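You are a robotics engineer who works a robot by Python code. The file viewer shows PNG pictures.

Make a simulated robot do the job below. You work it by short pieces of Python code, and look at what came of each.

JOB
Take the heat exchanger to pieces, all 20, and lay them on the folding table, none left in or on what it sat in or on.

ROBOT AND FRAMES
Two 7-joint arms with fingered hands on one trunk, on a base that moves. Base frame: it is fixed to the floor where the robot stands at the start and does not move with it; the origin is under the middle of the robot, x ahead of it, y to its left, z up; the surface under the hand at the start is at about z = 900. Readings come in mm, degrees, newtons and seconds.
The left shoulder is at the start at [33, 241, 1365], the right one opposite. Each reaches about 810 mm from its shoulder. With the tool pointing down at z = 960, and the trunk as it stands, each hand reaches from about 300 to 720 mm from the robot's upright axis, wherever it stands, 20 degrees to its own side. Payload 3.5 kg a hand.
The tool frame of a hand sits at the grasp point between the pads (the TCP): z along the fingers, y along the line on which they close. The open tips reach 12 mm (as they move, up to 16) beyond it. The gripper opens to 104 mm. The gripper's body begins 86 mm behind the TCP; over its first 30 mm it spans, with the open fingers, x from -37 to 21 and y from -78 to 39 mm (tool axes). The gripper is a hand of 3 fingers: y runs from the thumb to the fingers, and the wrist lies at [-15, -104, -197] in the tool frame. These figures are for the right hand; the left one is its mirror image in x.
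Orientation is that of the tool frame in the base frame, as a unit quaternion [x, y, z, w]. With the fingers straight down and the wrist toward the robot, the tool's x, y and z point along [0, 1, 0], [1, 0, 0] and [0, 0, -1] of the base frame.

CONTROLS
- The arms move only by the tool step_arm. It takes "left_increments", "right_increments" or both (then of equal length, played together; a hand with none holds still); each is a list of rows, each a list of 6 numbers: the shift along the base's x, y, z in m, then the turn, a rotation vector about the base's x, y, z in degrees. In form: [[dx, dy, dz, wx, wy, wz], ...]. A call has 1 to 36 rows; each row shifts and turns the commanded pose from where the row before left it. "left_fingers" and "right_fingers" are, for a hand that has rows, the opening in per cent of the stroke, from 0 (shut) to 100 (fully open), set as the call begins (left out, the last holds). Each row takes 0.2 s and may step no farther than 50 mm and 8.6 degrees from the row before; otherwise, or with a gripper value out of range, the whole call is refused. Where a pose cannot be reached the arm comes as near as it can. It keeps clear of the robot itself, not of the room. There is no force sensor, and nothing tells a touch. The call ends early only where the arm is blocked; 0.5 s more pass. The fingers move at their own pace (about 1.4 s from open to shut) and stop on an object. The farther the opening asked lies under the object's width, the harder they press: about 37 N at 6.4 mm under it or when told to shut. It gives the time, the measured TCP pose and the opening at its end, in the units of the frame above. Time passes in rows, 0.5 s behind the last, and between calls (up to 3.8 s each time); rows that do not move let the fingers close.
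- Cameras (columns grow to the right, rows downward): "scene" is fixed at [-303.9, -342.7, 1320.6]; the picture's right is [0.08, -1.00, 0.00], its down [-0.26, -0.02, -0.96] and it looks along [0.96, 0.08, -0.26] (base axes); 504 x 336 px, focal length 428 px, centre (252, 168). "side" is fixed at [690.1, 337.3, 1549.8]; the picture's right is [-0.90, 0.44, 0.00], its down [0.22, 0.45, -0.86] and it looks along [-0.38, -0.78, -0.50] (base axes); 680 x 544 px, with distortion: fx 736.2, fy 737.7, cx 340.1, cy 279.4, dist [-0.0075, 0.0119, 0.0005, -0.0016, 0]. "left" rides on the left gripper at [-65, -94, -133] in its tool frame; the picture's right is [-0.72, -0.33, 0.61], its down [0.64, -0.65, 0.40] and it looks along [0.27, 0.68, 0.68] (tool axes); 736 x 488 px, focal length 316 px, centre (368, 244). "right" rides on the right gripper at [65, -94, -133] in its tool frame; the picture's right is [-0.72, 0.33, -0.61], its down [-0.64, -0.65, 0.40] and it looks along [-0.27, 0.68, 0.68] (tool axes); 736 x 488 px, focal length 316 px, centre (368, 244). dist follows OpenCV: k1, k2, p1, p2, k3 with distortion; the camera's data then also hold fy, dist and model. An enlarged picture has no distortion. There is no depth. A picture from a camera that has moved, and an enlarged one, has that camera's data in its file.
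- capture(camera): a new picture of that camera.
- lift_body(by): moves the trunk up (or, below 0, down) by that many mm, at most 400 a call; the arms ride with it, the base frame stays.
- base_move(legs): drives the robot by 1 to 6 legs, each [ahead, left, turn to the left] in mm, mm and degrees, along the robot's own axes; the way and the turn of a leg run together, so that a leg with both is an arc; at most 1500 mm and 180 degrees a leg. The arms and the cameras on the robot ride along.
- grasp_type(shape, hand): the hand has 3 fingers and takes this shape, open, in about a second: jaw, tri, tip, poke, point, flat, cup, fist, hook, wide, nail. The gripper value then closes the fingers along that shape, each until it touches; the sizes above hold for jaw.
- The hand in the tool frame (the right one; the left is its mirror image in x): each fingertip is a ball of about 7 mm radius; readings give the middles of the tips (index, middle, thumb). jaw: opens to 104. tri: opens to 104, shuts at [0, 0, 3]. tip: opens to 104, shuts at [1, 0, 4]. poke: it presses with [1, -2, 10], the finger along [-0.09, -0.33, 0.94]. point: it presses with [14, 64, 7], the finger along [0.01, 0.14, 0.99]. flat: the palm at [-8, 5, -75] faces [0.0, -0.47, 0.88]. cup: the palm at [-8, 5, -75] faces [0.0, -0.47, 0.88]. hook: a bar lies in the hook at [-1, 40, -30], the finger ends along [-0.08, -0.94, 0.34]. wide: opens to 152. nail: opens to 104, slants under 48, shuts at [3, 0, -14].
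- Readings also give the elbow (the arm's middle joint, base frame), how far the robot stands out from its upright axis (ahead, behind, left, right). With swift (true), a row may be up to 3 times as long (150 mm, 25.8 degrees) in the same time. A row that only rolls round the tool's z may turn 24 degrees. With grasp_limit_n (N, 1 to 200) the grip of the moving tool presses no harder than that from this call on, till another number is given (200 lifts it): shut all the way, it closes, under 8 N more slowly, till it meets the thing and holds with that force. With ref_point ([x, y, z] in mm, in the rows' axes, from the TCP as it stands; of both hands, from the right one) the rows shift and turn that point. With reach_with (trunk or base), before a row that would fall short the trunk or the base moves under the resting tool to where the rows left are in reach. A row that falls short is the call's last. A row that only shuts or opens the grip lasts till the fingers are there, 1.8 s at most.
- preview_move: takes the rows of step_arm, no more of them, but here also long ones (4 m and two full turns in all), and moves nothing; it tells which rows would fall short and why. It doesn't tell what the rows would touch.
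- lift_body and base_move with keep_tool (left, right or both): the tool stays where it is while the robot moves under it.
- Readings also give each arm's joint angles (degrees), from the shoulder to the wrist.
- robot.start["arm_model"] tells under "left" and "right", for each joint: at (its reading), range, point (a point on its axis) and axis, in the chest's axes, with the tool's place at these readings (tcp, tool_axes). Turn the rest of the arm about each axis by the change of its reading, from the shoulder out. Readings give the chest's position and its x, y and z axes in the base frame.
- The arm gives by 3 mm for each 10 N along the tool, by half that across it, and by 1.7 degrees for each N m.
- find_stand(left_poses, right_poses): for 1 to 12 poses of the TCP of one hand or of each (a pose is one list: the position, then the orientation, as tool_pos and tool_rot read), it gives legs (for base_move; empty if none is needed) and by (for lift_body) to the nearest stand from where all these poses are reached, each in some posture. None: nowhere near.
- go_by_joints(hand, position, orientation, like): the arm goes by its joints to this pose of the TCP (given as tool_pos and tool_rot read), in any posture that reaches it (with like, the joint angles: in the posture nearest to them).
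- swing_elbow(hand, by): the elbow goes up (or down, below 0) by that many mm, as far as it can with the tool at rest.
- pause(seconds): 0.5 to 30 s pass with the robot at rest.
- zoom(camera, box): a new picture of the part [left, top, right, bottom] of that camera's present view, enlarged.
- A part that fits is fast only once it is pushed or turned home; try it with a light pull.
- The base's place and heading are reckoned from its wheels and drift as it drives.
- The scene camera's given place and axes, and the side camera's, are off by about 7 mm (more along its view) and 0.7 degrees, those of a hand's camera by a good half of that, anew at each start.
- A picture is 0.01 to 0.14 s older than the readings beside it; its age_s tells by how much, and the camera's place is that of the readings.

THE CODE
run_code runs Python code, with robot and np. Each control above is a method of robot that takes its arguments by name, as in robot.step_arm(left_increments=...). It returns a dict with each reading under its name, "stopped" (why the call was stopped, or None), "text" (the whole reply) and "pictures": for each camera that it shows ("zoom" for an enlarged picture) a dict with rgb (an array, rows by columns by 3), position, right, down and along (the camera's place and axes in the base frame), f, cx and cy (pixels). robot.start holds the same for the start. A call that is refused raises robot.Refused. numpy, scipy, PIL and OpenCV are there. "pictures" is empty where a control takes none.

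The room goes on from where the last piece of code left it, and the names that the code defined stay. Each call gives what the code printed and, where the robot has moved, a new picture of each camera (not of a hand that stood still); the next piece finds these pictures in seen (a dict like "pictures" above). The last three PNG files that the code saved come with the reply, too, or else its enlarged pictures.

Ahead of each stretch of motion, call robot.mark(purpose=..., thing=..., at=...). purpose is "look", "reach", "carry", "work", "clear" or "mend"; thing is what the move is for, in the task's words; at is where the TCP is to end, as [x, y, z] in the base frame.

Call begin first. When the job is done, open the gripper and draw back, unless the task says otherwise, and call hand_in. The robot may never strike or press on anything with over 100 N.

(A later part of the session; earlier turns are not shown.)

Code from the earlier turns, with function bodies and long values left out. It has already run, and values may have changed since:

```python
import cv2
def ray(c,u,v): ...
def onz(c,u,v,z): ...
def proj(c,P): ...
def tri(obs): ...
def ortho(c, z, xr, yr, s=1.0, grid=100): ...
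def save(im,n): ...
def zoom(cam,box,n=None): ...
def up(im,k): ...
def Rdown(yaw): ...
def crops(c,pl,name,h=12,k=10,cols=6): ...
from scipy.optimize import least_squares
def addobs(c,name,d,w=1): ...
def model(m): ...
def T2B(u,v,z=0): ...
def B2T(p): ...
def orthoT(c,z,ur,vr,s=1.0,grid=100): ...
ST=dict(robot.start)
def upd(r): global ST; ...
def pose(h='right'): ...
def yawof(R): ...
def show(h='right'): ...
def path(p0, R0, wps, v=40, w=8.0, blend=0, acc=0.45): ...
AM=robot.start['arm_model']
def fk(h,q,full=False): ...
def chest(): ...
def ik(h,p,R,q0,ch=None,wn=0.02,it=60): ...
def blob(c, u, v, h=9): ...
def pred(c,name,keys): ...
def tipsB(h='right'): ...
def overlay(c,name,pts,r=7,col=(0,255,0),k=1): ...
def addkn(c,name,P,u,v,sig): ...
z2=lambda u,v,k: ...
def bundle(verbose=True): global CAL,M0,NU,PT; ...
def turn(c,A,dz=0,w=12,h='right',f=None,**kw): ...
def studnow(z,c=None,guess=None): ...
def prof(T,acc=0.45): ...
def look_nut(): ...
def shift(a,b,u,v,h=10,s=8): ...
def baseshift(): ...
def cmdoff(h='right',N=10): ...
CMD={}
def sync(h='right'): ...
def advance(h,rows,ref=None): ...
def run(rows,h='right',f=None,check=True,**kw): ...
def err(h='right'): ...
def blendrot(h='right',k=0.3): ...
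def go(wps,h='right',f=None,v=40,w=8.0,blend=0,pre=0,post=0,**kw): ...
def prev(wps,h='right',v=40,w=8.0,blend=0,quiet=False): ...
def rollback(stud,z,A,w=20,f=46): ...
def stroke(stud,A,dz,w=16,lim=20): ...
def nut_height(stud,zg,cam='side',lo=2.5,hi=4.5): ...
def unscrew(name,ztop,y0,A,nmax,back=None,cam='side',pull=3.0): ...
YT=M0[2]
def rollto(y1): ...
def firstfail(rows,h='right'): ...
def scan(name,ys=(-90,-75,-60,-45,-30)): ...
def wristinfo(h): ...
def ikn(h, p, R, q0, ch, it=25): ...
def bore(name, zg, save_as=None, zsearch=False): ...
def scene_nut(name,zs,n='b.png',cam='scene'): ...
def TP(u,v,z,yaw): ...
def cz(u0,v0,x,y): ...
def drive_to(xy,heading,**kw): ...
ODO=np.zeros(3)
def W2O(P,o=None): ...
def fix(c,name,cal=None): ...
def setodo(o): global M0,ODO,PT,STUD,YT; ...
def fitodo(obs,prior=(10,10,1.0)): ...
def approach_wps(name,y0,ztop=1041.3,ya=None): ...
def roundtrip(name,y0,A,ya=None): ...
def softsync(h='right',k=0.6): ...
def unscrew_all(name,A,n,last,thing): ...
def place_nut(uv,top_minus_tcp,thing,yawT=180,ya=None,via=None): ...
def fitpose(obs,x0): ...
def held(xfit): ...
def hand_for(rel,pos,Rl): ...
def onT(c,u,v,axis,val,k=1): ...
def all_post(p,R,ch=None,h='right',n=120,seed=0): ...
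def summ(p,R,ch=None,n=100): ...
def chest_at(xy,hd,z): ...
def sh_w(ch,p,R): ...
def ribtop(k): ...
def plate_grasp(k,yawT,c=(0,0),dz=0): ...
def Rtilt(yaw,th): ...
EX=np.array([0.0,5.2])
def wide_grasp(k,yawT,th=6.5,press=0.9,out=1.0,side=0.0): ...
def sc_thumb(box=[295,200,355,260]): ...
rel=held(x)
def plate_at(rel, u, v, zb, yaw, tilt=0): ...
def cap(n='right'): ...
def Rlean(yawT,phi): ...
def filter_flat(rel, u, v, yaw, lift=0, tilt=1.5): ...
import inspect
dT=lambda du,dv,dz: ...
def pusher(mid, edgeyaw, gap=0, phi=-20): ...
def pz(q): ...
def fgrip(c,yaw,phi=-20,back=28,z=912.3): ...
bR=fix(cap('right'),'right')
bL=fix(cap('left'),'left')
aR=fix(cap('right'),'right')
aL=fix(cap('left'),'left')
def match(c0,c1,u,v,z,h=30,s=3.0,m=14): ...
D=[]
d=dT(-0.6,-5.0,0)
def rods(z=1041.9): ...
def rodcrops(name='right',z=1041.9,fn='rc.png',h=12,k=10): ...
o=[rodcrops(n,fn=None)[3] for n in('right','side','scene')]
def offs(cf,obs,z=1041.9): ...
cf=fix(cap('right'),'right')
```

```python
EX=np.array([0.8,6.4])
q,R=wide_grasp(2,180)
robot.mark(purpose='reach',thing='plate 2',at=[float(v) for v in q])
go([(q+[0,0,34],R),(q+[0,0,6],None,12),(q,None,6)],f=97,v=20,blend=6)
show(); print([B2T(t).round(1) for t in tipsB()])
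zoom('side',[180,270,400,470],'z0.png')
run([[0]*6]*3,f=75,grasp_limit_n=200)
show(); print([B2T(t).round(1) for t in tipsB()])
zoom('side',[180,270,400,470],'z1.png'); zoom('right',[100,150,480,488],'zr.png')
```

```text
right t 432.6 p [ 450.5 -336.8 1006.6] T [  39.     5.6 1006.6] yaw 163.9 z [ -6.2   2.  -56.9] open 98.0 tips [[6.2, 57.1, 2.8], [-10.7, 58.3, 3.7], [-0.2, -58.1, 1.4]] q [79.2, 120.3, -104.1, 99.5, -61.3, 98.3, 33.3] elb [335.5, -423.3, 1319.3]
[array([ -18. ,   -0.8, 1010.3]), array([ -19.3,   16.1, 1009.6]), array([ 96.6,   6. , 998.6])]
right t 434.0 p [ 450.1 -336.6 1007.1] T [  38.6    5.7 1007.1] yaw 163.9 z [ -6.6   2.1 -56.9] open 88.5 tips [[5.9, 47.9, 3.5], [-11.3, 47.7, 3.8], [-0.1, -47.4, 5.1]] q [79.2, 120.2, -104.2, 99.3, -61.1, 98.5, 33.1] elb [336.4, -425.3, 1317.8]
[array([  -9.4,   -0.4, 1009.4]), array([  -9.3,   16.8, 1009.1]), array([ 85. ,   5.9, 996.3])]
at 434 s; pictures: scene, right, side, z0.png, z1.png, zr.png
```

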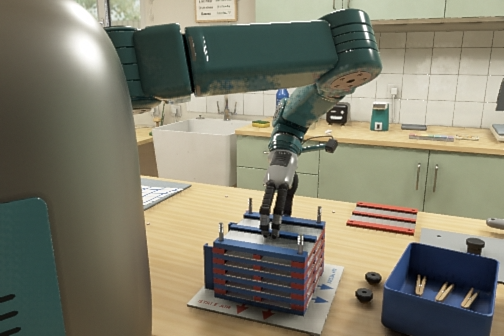

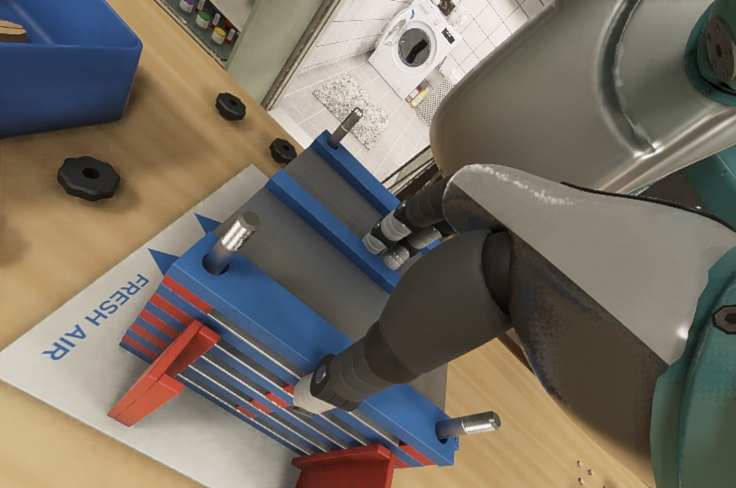

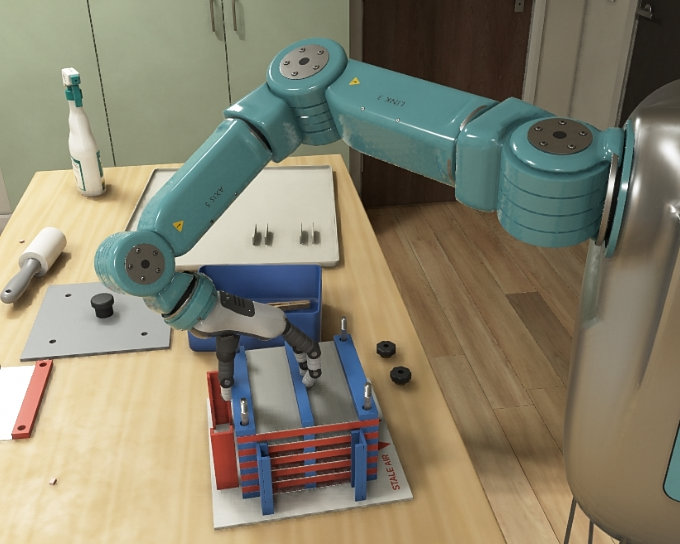

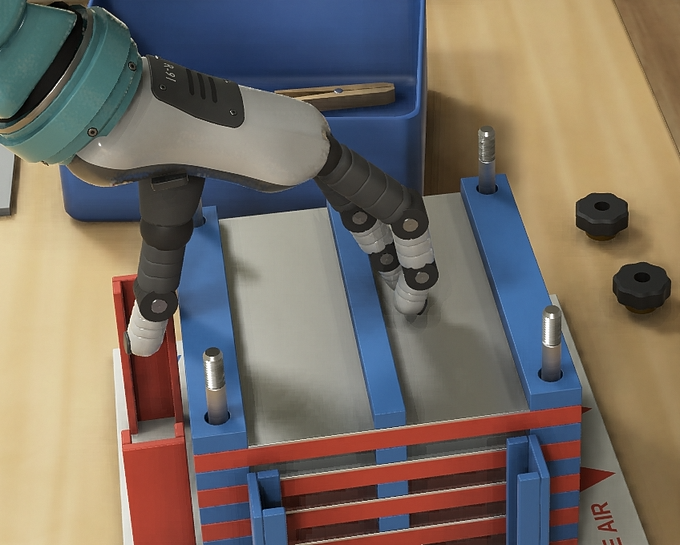

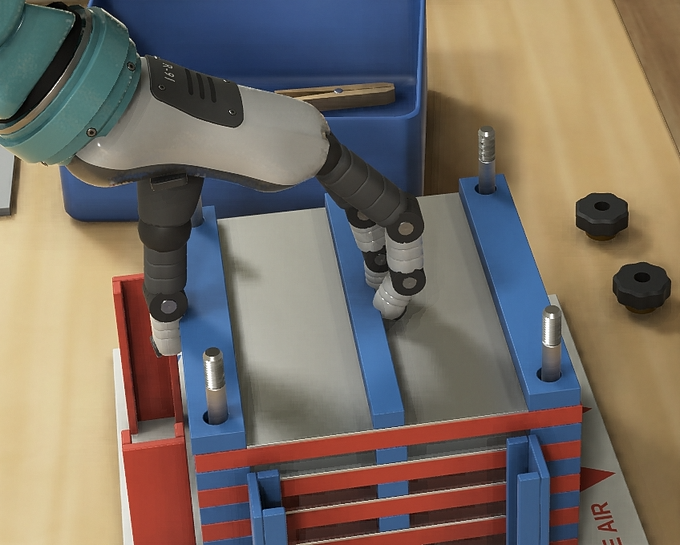

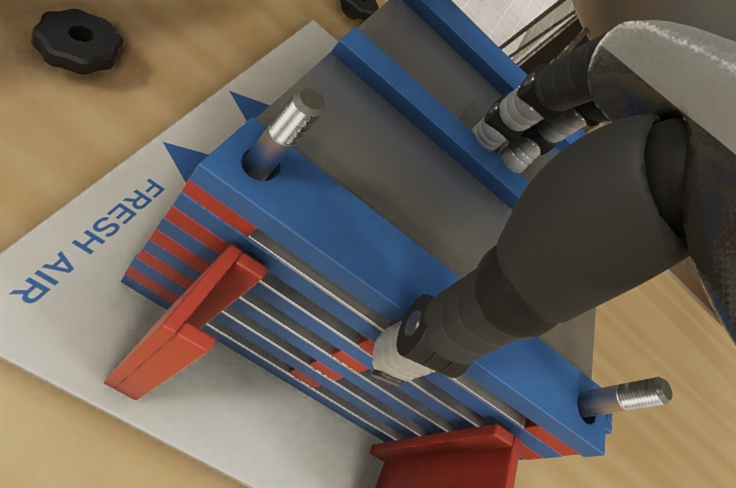

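```python
p=CMD['right'][0].copy(); top=p.copy(); top[2]=1066
robot.mark(purpose='carry',thing='plate 2',at=[float(v) for v in plate_at(rel,-103,376,905,88.5,3.2)[0]])
go([(p+[0,0,12],None,5),(top,None)],v=8)
show(); print([B2T(t).round(1) for t in tipsB()])
zoom('side',[180,270,400,470],'z1.png'); zoom('scene',[170,140,370,336],'z2.png')
```

```text
right t 436.5 p [ 451.1 -337.5 1065.3] T [  39.8    5.1 1065.3] yaw 163.9 z [ -6.1   1.8 -56.9] open 87.8 tips [[5.7, 47.4, 4.5], [-11.3, 47.7, 3.8], [-0.7, -47.4, 3.8]] q [66.2, 124.4, -89.1, 102.4, -54.3, 101.6, 33.0] elb [325.6, -416.0, 1363.9]
[array([  -7.8,   -0.8, 1066.1]), array([  -8.1,   16.2, 1066.9]), array([  86.5,    5.9, 1056.2])]
at 436 s; pictures: scene, right, side, z1.png, z2.png
```

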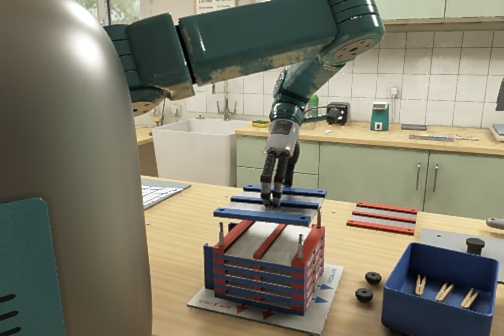

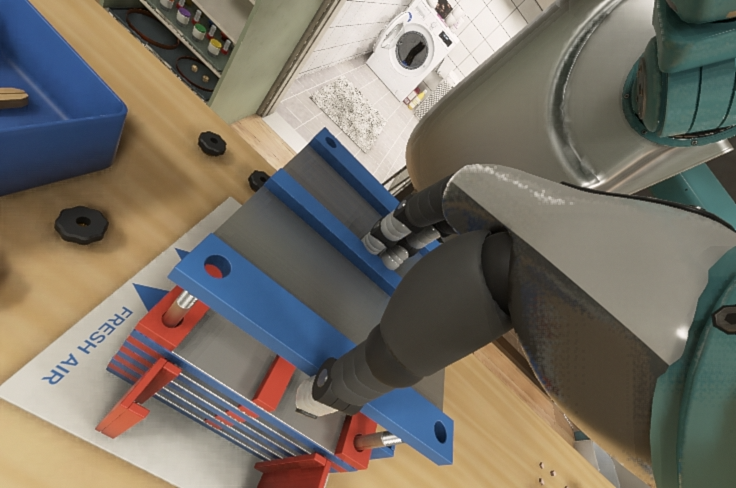

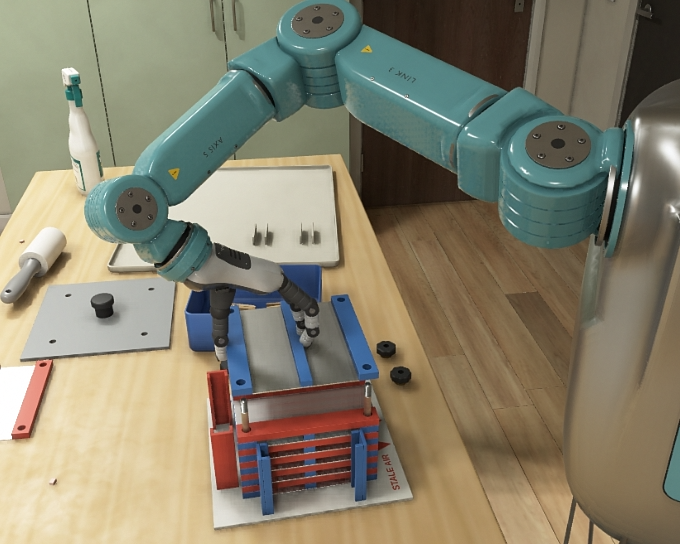

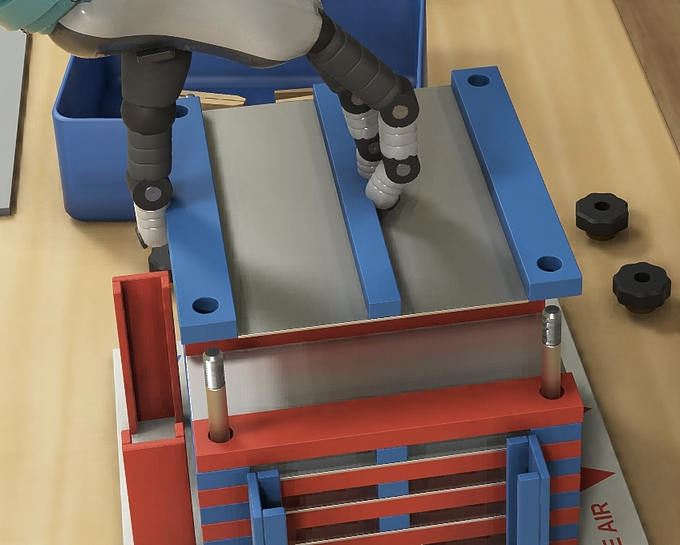

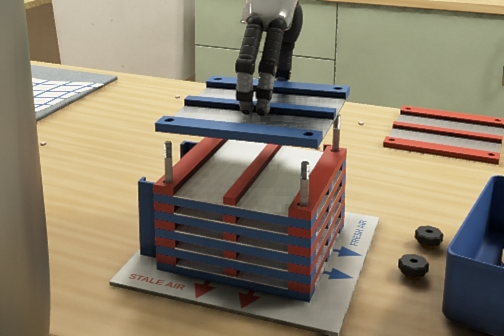

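```python
zs=zoom('side',[180,270,400,470]); cs=fix(zs,'side'); c=cap('right'); cr=fix(c,'right')
H={'tr':[-69.1,-69.1,0],'tl':[69.1,-69.1,0],'fr':[-69.1,69.1,0],'fl':[69.1,69.1,0]}
p,R=pose(); x0=np.r_[p+R.apply(rel[0]),np.degrees((R*rel[1]).as_rotvec())]
Rl=R*rel[1]
pl=[(k,*proj(cr,x0[:3]+Rl.apply(H[k]))) for k in('tr','tl','fr')]
crops(c,[('tr',217,266),('tl',440,431),('fr',331,142)],'rc.png',h=18,k=8,cols=3); print(pl)
xf,e=fitpose([(cr,H['tr'],217,266),(cr,H['tl'],440,431),(cr,H['fr'],331,142),(cs,H['tl'],205,305),(cs,H['fl'],550,263),(cs,H['fr'],478,80)],x0)
r2=held(xf); print(e,r2[0],r2[1].as_euler('xyz',degrees=True)); print(B2T(xf[:3]),xf[3:])
xg,e=fitpose([(cr,H['tr'],217,266),(cr,H['tl'],440,431),(cr,H['fr'],331,142)],x0)
r3=held(xg); print(e,r3[0],r3[1].as_euler('xyz',degrees=True))
```

```text
[('tr', np.float64(211.0194948942826), np.float64(269.56222307064974)), ('tl', np.float64(437.35191815279654), np.float64(434.94173155919316)), ('fr', np.float64(331.3323145401216), np.float64(139.46961833112522))]
0.5442074605214473 [-2.1 38.3  2.9] [173.1  -1.4 179.6]
[   1.4    7.1 1066.7] [-1.3  0.7 74.4]
1.4466175974315406e-10 [-2.2 38.5  3.2] [173.1  -1.3 179.7]
at 436 s; pictures: rc.png
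```

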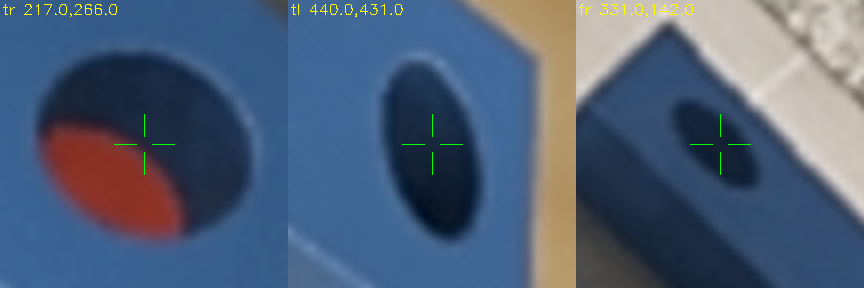

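```python
def holefit(tr,tl,fr):
    cr=fix(cap('right'),'right'); p,R=pose(); x0=np.r_[p+R.apply(rel[0]),np.degrees((R*rel[1]).as_rotvec())]
    xg,e=fitpose([(cr,H['tr'],*tr),(cr,H['tl'],*tl),(cr,H['fr'],*fr)],x0); return held(xg)
def corners(relk,p,R,z=-9.5):
    Rl=R*relk[1]; c=p+R.apply(relk[0]); return [B2T(c+Rl.apply([a*80,b*80,z])) for a,b in((-1,-1),(1,-1),(1,1),(-1,1))]
rel=r2
q1,R1=plate_at(rel,-103,376,905.0,90-1.5,3.2)
print(B2T(q1),np.round(corners(rel,q1,R1),1),[B2T(q1+R1.apply(t)).round(1) for t in ST['right_fingertips']])
p=CMD['right'][0].copy()
wps=[(p+dT(-5,30,7),None,18),(T2B(-25,235,1070),None),(q1+[0,0,45],R1),(q1+[0,0,10],None,14)]
print(prev(wps,v=30,w=6,blend=25))
robot.mark(purpose='carry',thing='plate 2',at=[float(v) for v in q1])
go(wps,v=30,w=6,blend=25)
show()
c=cap('right'); save(orthoT(fix(c,'right'),922,(-220,100),(250,560),2.2,50),'or.png')
```

```text
[-64.7 372.5 914.8] [[ -24.7  293.9  909.5]
 [ -20.5  453.9  909.5]
 [-180.2  458.   900.5]
 [-184.4  298.1  900.6]] [array([-112.4,  368.5,  913.3]), array([-112.1,  385.5,  914.4]), array([-17.6, 371.8, 908. ])]
19 every row is in reach
True
right t 440.6 p [453.3  45.7 924.7] T [-65.8 373.4 924.7] yaw 162.1 z [ -3.    2.4 -57.2] open 87.4 tips [[6.1, 46.1, 5.5], [-10.7, 47.3, 4.4], [-0.3, -48.0, 4.0]] q [58.4, 65.4, -79.1, 102.1, -66.1, 68.7, 85.1] elb [505.8, -238.0, 1210.0]
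at 441 s; pictures: scene, right, side, or.png
```

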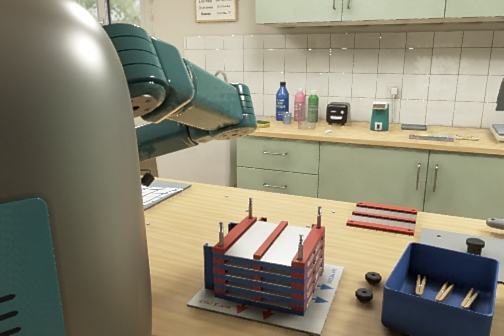

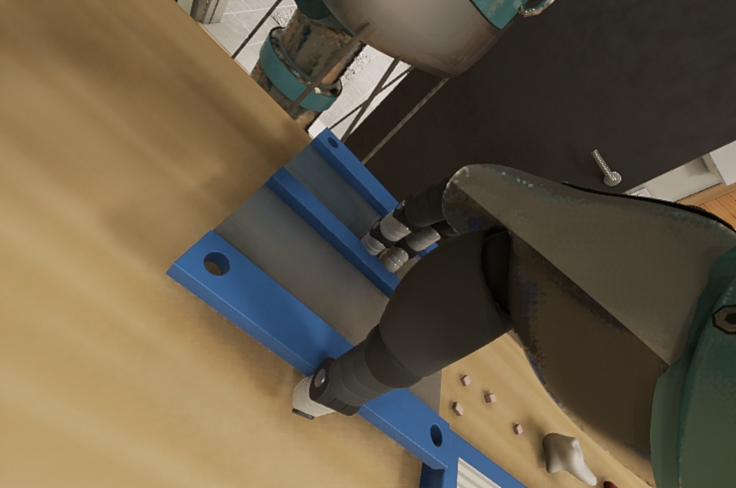

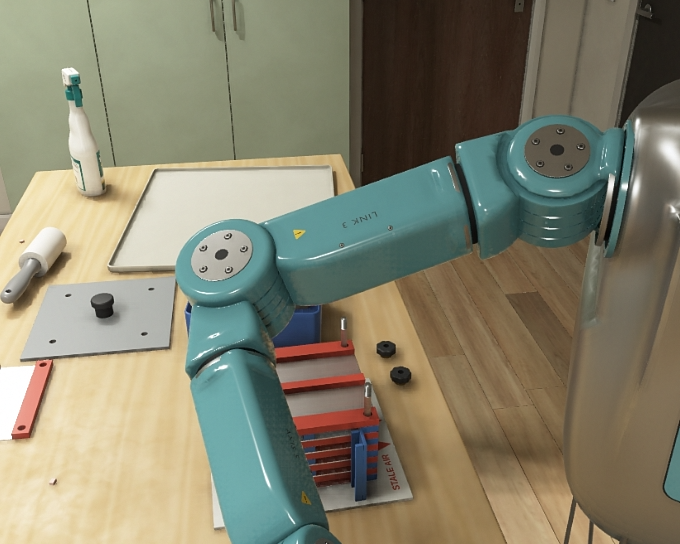

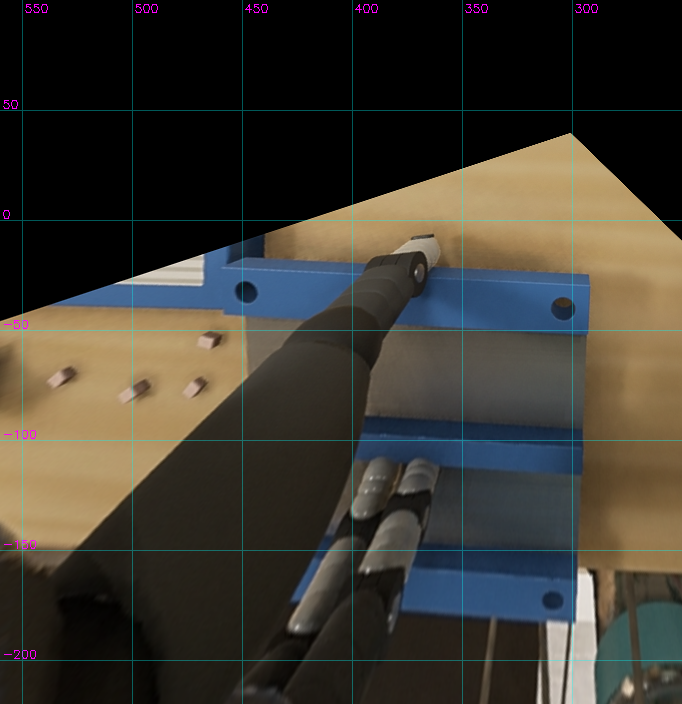

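```python
rel2=holefit((216.3,264),(435.5,435),(333,142)); print(rel2[0],rel2[1].as_euler('xyz',degrees=True))
q1,R1=plate_at(rel2,-103,374.5,905.0,90-1.5,3.2)
print(B2T(q1),np.round(corners(rel2,q1,R1),1),[B2T(q1+R1.apply(t)).round(1) for t in ST['right_fingertips']])
q,R=wide_grasp(3,90)
hov=q.copy(); hov[2]=1066
back=[(q1+[0,0,55],None,25),(T2B(-15,200,1078),Rtilt(YT+140,-6.5)),(hov,R),(q+[0,0,30],None,22)]
print(prev([(q1,R1)]+back,v=38,w=7.5,blend=28))
```

```text
[-1.3 35.6  2.2] [ 173.2   -2.6 -179.3]
[-67.4 372.6 914.4] [[ -24.7  292.4  909.4]
 [ -20.5  452.4  909.5]
 [-180.2  456.6  900.6]
 [-184.4  296.6  900.5]] [array([-113.8,  367.4,  911.5]), array([-114.7,  384.2,  913.5]), array([-19.7, 372.4, 907.4])]
18 every row is in reach
True
at 441 s; pictures: scene, side
```

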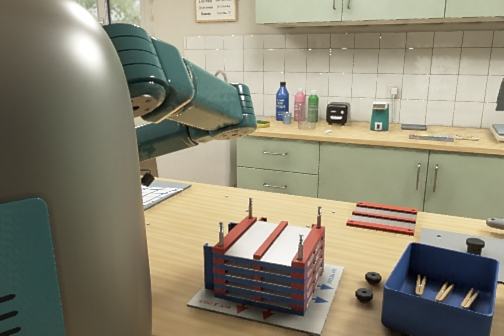

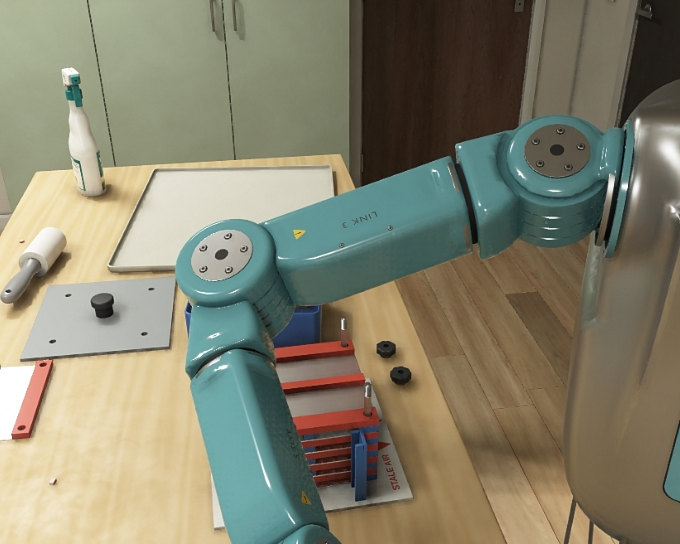

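```python
go([(q1+[0,0,-0.8],R1)],v=6)
show()
robot.mark(purpose='clear',thing='plate 2',at=[float(v) for v in q1+[0,0,55]])
go([(q1+[0,0,50],None)],f=97,pre=2,v=25)
c=cap('right'); save(orthoT(fix(c,'right'),909.9,(-220,100),(250,560),2.2,50),'or.png')
robot.mark(purpose='reach',thing='plate 3',at=[float(v) for v in q])
go([(T2B(-15,200,1078),Rtilt(YT+140,-6.5)),(hov,R),(q+[0,0,30],None,22)],v=38,w=7.5,blend=28)
show()
_=rodcrops('right',h=16,k=8)
```

```text
right t 441.5 p [451.6  44.1 914.6] T [-67.  371.4 914.6] yaw 162.9 z [ -2.7   3.6 -57.1] open 87.4 tips [[6.1, 46.1, 5.5], [-10.7, 47.3, 4.4], [-0.9, -47.9, 3.7]] q [57.1, 65.1, -79.3, 101.8, -66.7, 67.0, 82.9] elb [505.0, -239.3, 1205.7]
right t 447.7 p [ 401.7 -361.2 1028. ] T [  -0.9  -31.6 1028. ] yaw 73.5 z [  1.8   6.1 -56.9] open 100.3 tips [[6.2, 57.2, 2.4], [-11.0, 58.2, 4.6], [0.4, -58.2, 1.6]] q [41.8, 140.2, -121.6, 108.3, 14.2, 55.9, 29.1] elb [277.7, -388.9, 1453.9]
at 448 s; pictures: scene, right, side, or.png, rc.png
```

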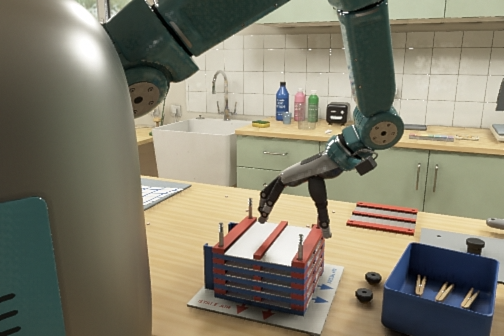

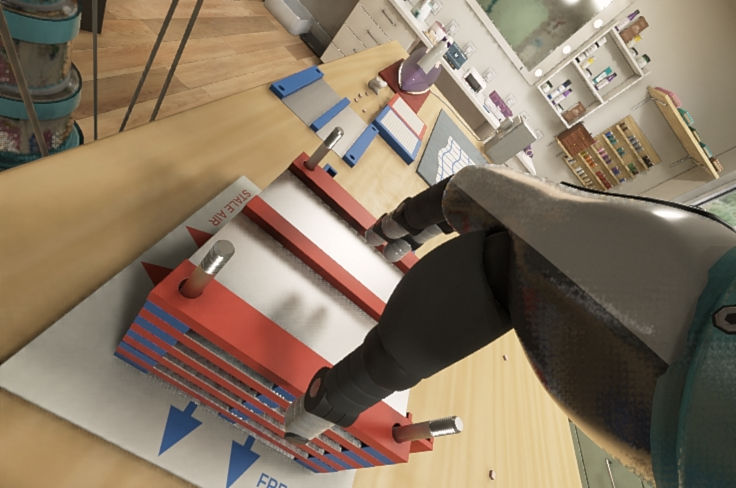

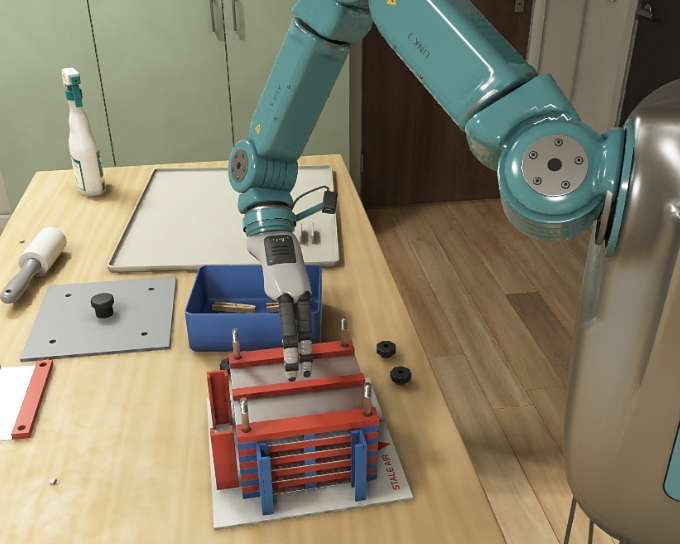

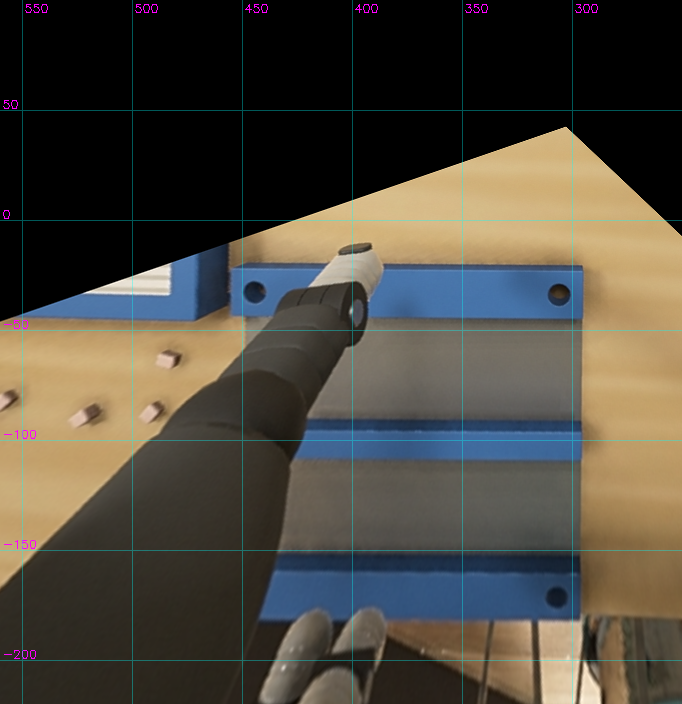

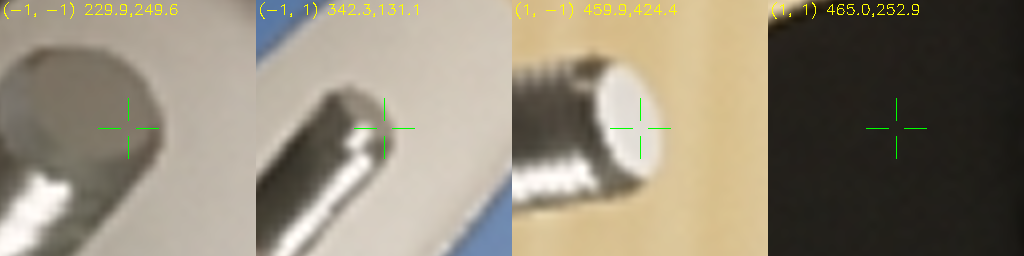

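```python
cf=fix(cap('right'),'right')
o=offs(cf,[((-1,-1),225.6,246.9),((-1,1),340,128.9),((1,-1),458.6,423.6)])
print(B2T(CMD['right'][0]),B2T(pose()[0]))
print(prev([(q,R),(q+[0,0,1066-q[2]],None)],v=12))
q1,R1=plate_at(rel,398,356,905.0,-90-2.2,3.2)
carry=[(T2B(30,-20,1073),None),(T2B(190,150,1072),Rtilt(YT+40,-6.5)),(q1+[0,0,45],R1),(q1,None)]
print(prev([(q,R),(q+[0,0,1066-q[2]],None)]+carry,v=40,w=8))
```

```text
offset T [-1.9 -0.6  0.5] rms 0.23
[  -0.2  -32.2 1027.4] [  -0.9  -31.6 1028. ]
10 every row is in reach
True
20 every row is in reach
True
at 448 s; pictures: scene, side
```

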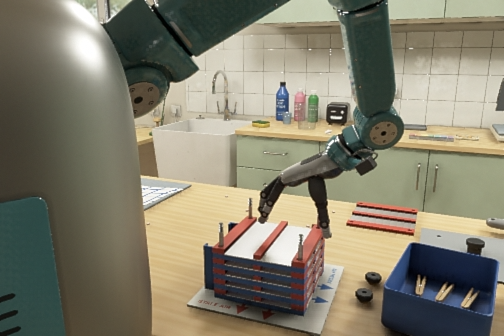

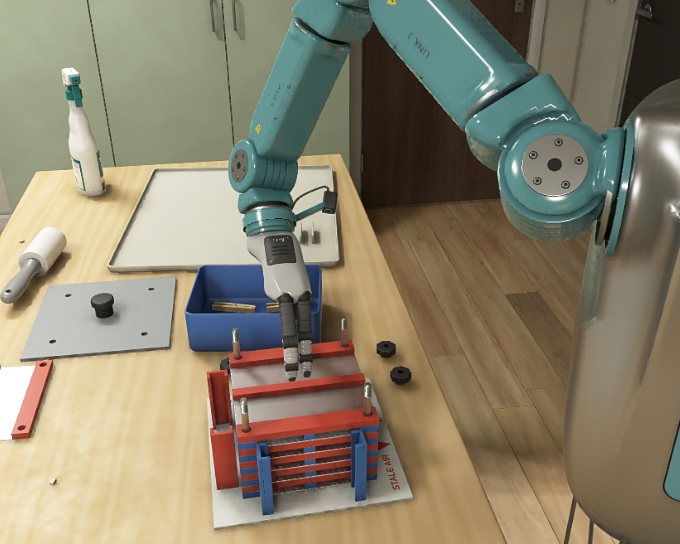

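```python
EX90=np.array([-0.3,5.5]); EX180=np.array([0.8,6.4])
def grasp_pose(k):
    global EX
    yw=180 if k%2==0 else 90; EX=EX180 if yw==180 else EX90
    return wide_grasp(k,yw)
def take(k,dest,ztop=1066,down=True):
    q,R=grasp_pose(k)
    if down:
        robot.mark(purpose='reach',thing='plate %d'%k,at=[float(v) for v in q])
        go([(q+[0,0,6],R,12),(q,None,6)],f=97)
    run([[0]*6]*3,f=75,grasp_limit_n=200)
    show(); t=[B2T(t).round(1) for t in tipsB()]; print(t,'bottom',ribtop(k)-9.55)
    if not 82<ST['right_opening']<92: raise RuntimeError('odd opening')
    p=CMD['right'][0].copy(); top=p.copy(); top[2]=ztop
    robot.mark(purpose='carry',thing='plate %d'%k,at=[float(v) for v in dest])
    go([(p+[0,0,12],None,5),(top,None)],v=9)
    show()
take(3,q1)
zoom('side',[180,270,400,470],'z1.png')
```

```text
right t 450.3 p [ 403.4 -362.1  998.3] T [  0.9 -31.9 998.3] yaw 73.6 z [  1.8   6.1 -56.9] open 86.6 tips [[6.1, 48.9, 4.2], [-10.9, 50.4, 3.9], [0.4, -46.0, 3.7]] q [46.0, 136.2, -125.6, 106.2, 14.7, 53.3, 26.9] elb [283.5, -403.5, 1432.3]
[array([ -5.1,  17.1, 999.6]), array([  11.9,   18.6, 1000. ]), array([  0.5, -77.3, 989.5])] bottom 990.5500000000001
right t 452.7 p [ 401.7 -361.1 1066.4] T [  -1.   -31.5 1066.4] yaw 73.6 z [  1.8   6.  -57. ] open 86.6 tips [[6.1, 48.9, 4.2], [-11.7, 48.8, 4.6], [0.4, -46.0, 3.7]] q [29.2, 141.9, -118.4, 109.8, 22.8, 62.6, 23.2] elb [301.9, -361.2, 1486.6]
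at 453 s; pictures: scene, right, side, z1.png
```

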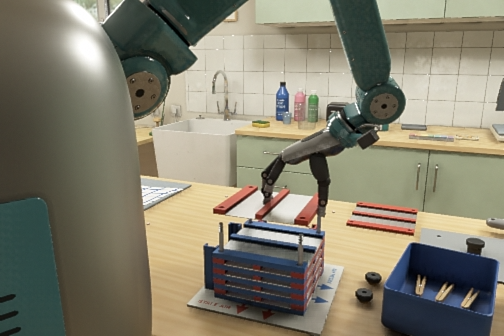

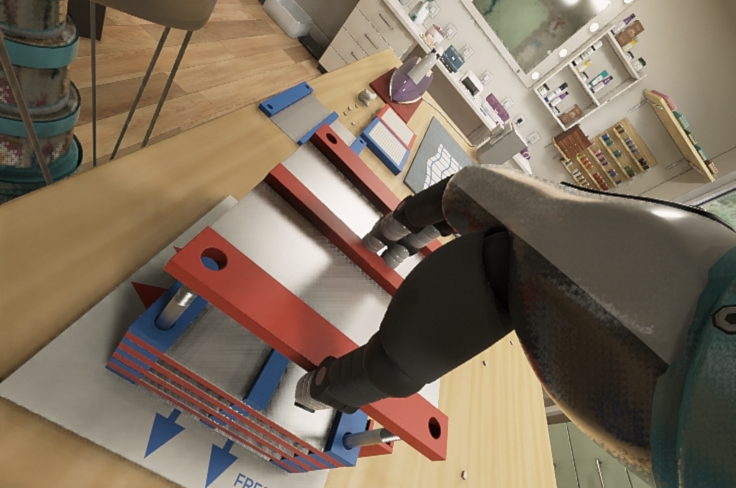

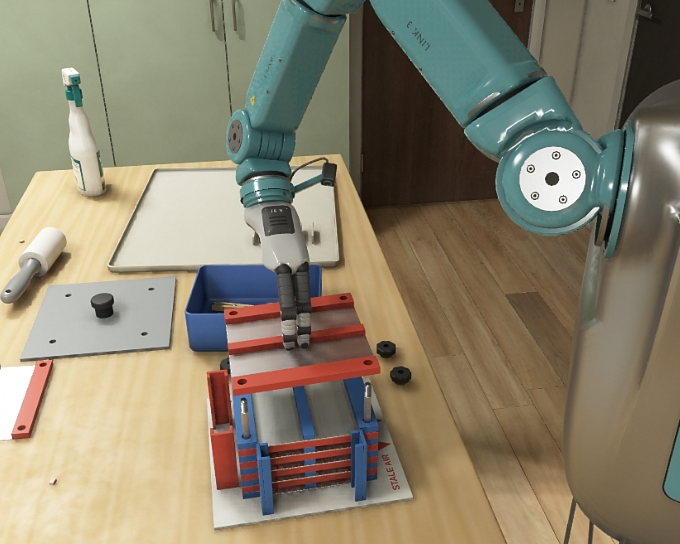

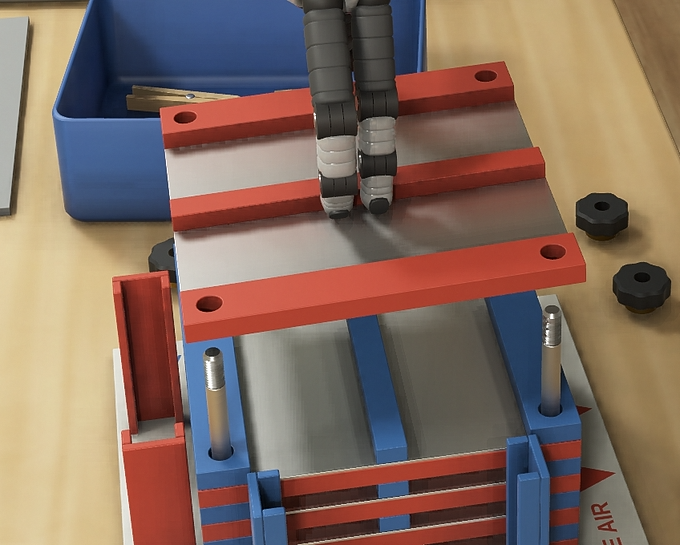

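```python
rel3=holefit((214,259),(434.3,428),(331,138)); print(rel3[0],rel3[1].as_euler('xyz',degrees=True))
q1,R1=plate_at(rel3,398,355,905.0,-90-2.2,3.2)
print(B2T(q1),np.round(corners(rel3,q1,R1),1),[B2T(q1+R1.apply(t)).round(1) for t in ST['right_fingertips']])
p,Rc_=CMD['right']
wps=[(p+dT(22,14,8),None,16),(T2B(195,150,1070),[0,0,-50]),(q1+dT(-4,-3,48),R1),(q1+[0,0,12],None,14)]
print(prev(wps,v=30,w=6,blend=25))
go(wps,v=30,w=6,blend=25)
show()
c=cap('right'); save(orthoT(fix(c,'right'),905,(250,560),(220,540),2.4,50),'or.png')
```

```text
[ 0.3 36.3  2.6] [ 173.5   -2.3 -180. ]
[361.6 356.2 915. ] [[320.7 438.  909.5]
 [314.6 278.1 909.5]
 [474.2 272.  900.6]
 [480.4 431.9 900.5]] [array([410.9, 360.3, 913.4]), array([410.1, 342.5, 913.8]), array([316. , 358.2, 908.7])]
24 every row is in reach
True
right t 457.9 p [857.6 -91.1 926. ] T [360.7 355.8 926. ] yaw -18.6 z [  2.4  -3.2 -57.2] open 86.6 tips [[6.7, 48.0, 4.5], [-11.7, 48.8, 4.6], [0.4, -46.0, 3.7]] q [62.9, 57.7, -73.3, 51.8, 41.8, -56.3, 73.7] elb [517.3, -197.2, 1204.9]
at 458 s; pictures: scene, right, side, or.png
```

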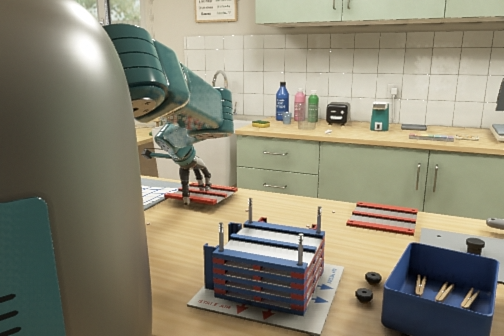

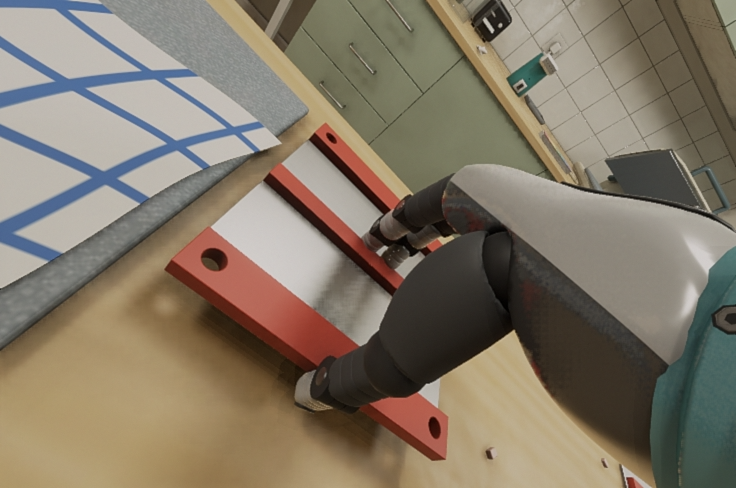

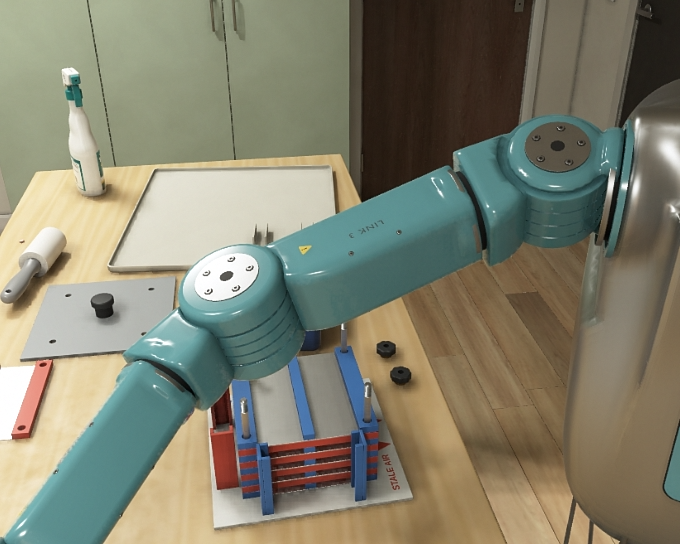

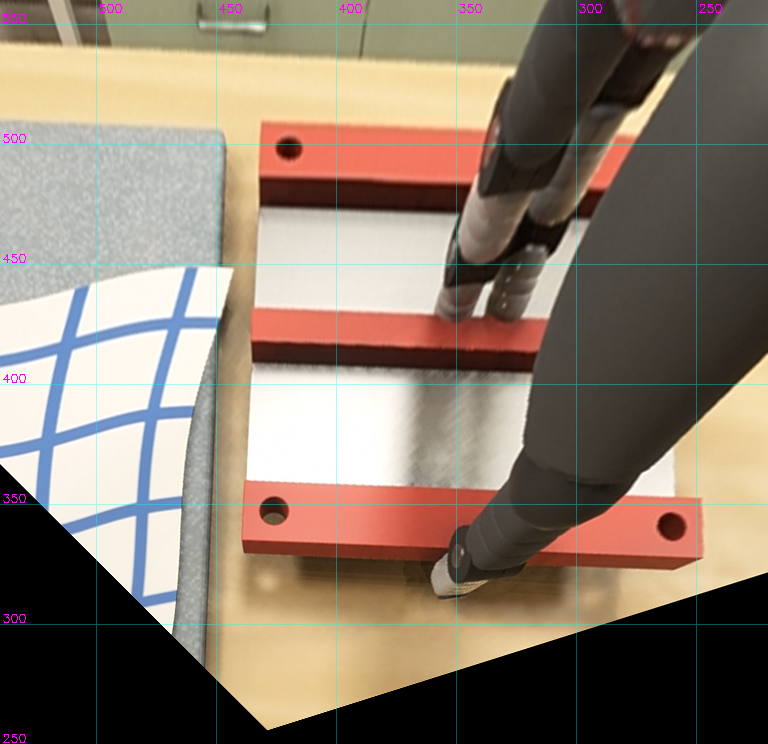

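```python
def drop(k,q1,R1,dz=-0.8,box=None,fn='or.png'):
    go([(q1+[0,0,dz],R1)],v=6)
    show()
    robot.mark(purpose='clear',thing='plate %d'%k,at=[float(v) for v in q1+[0,0,50]])
    go([(q1+[0,0,48],None)],f=97,pre=2,v=25)
    c=cap('right'); t=B2T(q1+R1.apply([0,36,0]))
    save(orthoT(fix(c,'right'),909.9,(int(t[0])-150,int(t[0])+150),(int(t[1])-150,int(t[1])+150),2.2,50),fn)
def back_to(k,via,v=40,w=8):
    q,R=grasp_pose(k); hov=q.copy(); hov[2]=1068
    robot.mark(purpose='reach',thing='plate %d'%k,at=[float(x) for x in q])
    go(via+[(hov,R),(q+[0,0,30],None,26)],v=v,w=w,blend=22)
    show()
q,R=grasp_pose(4); hov=q.copy(); hov[2]=1068
via=[(T2B(270,250,1060),Rtilt(YT+55,-6.5)),(T2B(120,85,1080),Rtilt(YT+140,-6.5))]
print(prev([(q1,R1),(q1+[0,0,48],None)]+via+[(hov,R),(q,None)],v=40,w=8))
drop(3,q1,R1,dz=1.0)
back_to(4,via)
_=rodcrops('right',h=16,k=8)
```

```text
28 every row is in reach
True
right t 459.0 p [858.7 -90.7 916.3] T [361.6 356.5 916.3] yaw -18.6 z [  2.4  -3.2 -57.2] open 86.6 tips [[6.7, 48.0, 4.5], [-11.7, 48.8, 4.6], [0.4, -46.0, 3.7]] q [62.1, 56.4, -73.3, 49.7, 41.5, -54.8, 73.9] elb [516.1, -189.3, 1200.5]
right t 467.7 p [ 450.8 -337.7 1016.8] T [  39.6    4.8 1016.8] yaw 163.5 z [ -6.1   2.2 -56.9] open 100.7 tips [[7.0, 56.9, 3.4], [-10.5, 56.7, 4.0], [0.0, -57.9, 1.6]] q [75.1, 120.5, -101.1, 99.7, 120.7, -97.6, -147.4] elb [338.6, -421.8, 1331.0]
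at 468 s; pictures: scene, right, side, or.png, rc.png
```

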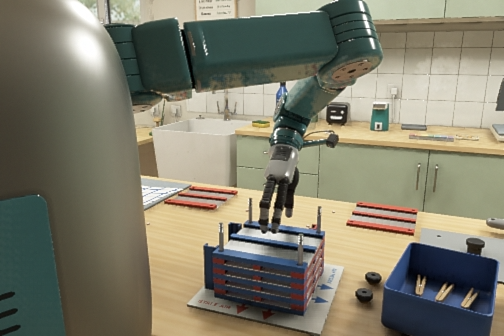

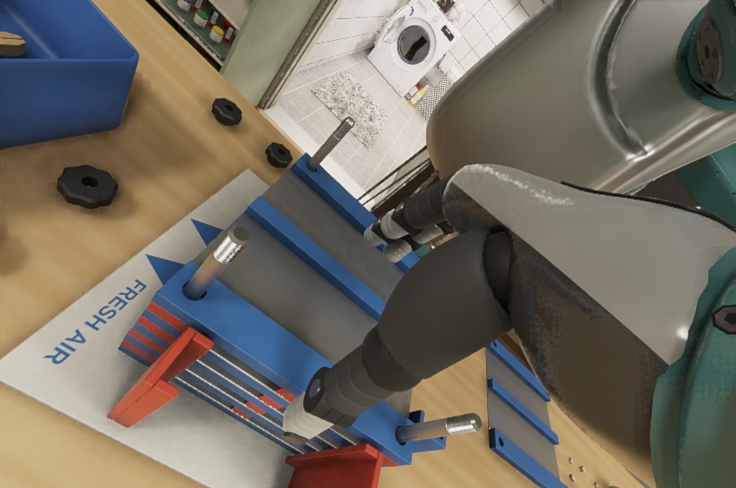

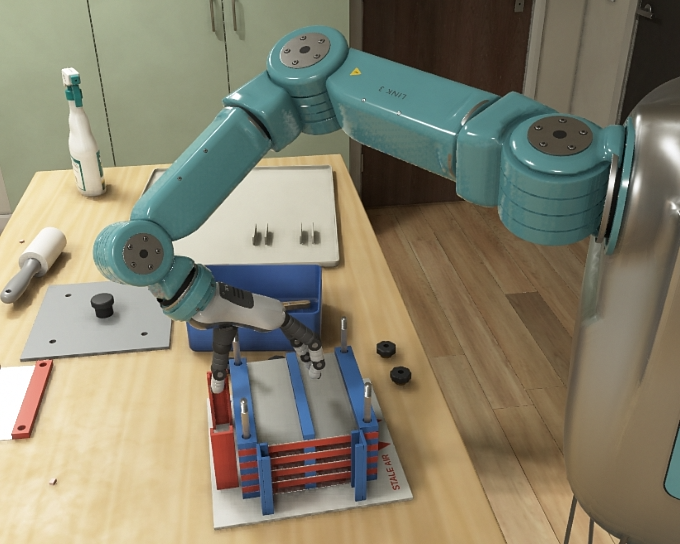

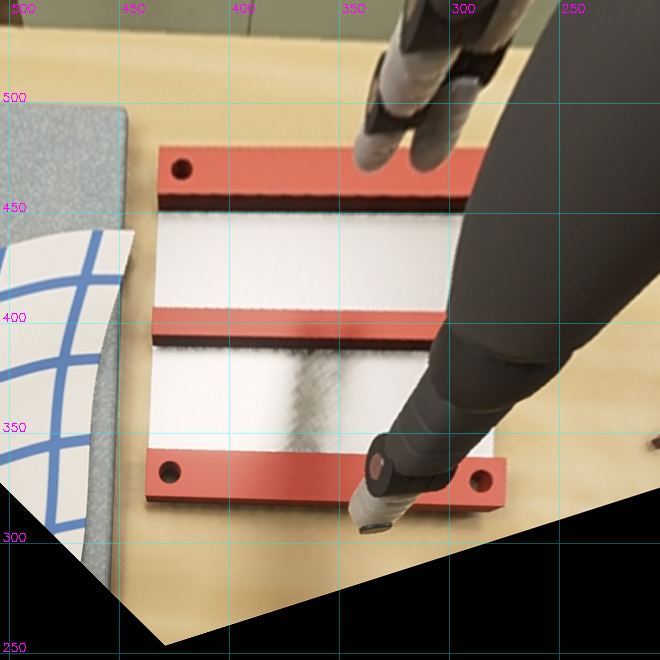

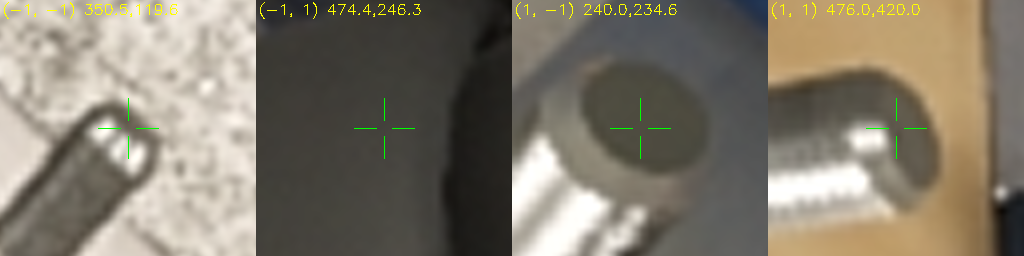

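```python
print(AM['right']['range'])
q,R=grasp_pose(4); top=q.copy(); top[2]=1066
q1,R1=plate_at(rel2,64,373,905.0,-1.0,3.2)
carry=[(top+dT(0,30,7),None),(T2B(55,190,1070),[0,0,-50]),(q1+[0,0,48],R1),(q1,None)]
ok=prev([(q,R),(top,None)]+carry,v=30,w=7)
if ok:
    take(4,q1)
    zoom('side',[180,270,400,470],'z1.png')
```

```text
[[-66.0, 170.0], [-23.0, 147.0], [-147.0, 147.0], [2.0, 144.0], [-164.0, 164.0], [-115.0, 115.0], [-172.0, 172.0]]
21 every row is in reach
right t 470.7 p [ 451.5 -337.7  987.6] T [ 40.2   5.  987.6] yaw 163.6 z [ -6.4   2.3 -56.9] open 83.3 tips [[6.2, 46.9, 4.6], [-11.1, 47.3, 4.7], [0.4, -43.0, 3.3]] q [75.4, 117.5, -106.7, 97.3, 120.5, -93.0, -149.7] elb [349.7, -416.6, 1324.1]
[array([ -6.9,  -1.1, 988.6]), array([ -7.2,  16.2, 988.7]), array([ 82.5,   4.5, 979.2])] bottom 981.0000000000001
right t 473.5 p [ 450.5 -337.7 1064.5] T [  39.3    4.7 1064.5] yaw 163.6 z [ -6.    1.9 -57. ] open 82.2 tips [[5.8, 46.1, 5.4], [-10.9, 47.2, 4.2], [-0.1, -44.0, 4.4]] q [73.2, 124.2, -91.9, 102.2, 123.3, -104.5, -144.6] elb [321.3, -426.6, 1343.4]
at 474 s; pictures: scene, right, side, z1.png
```

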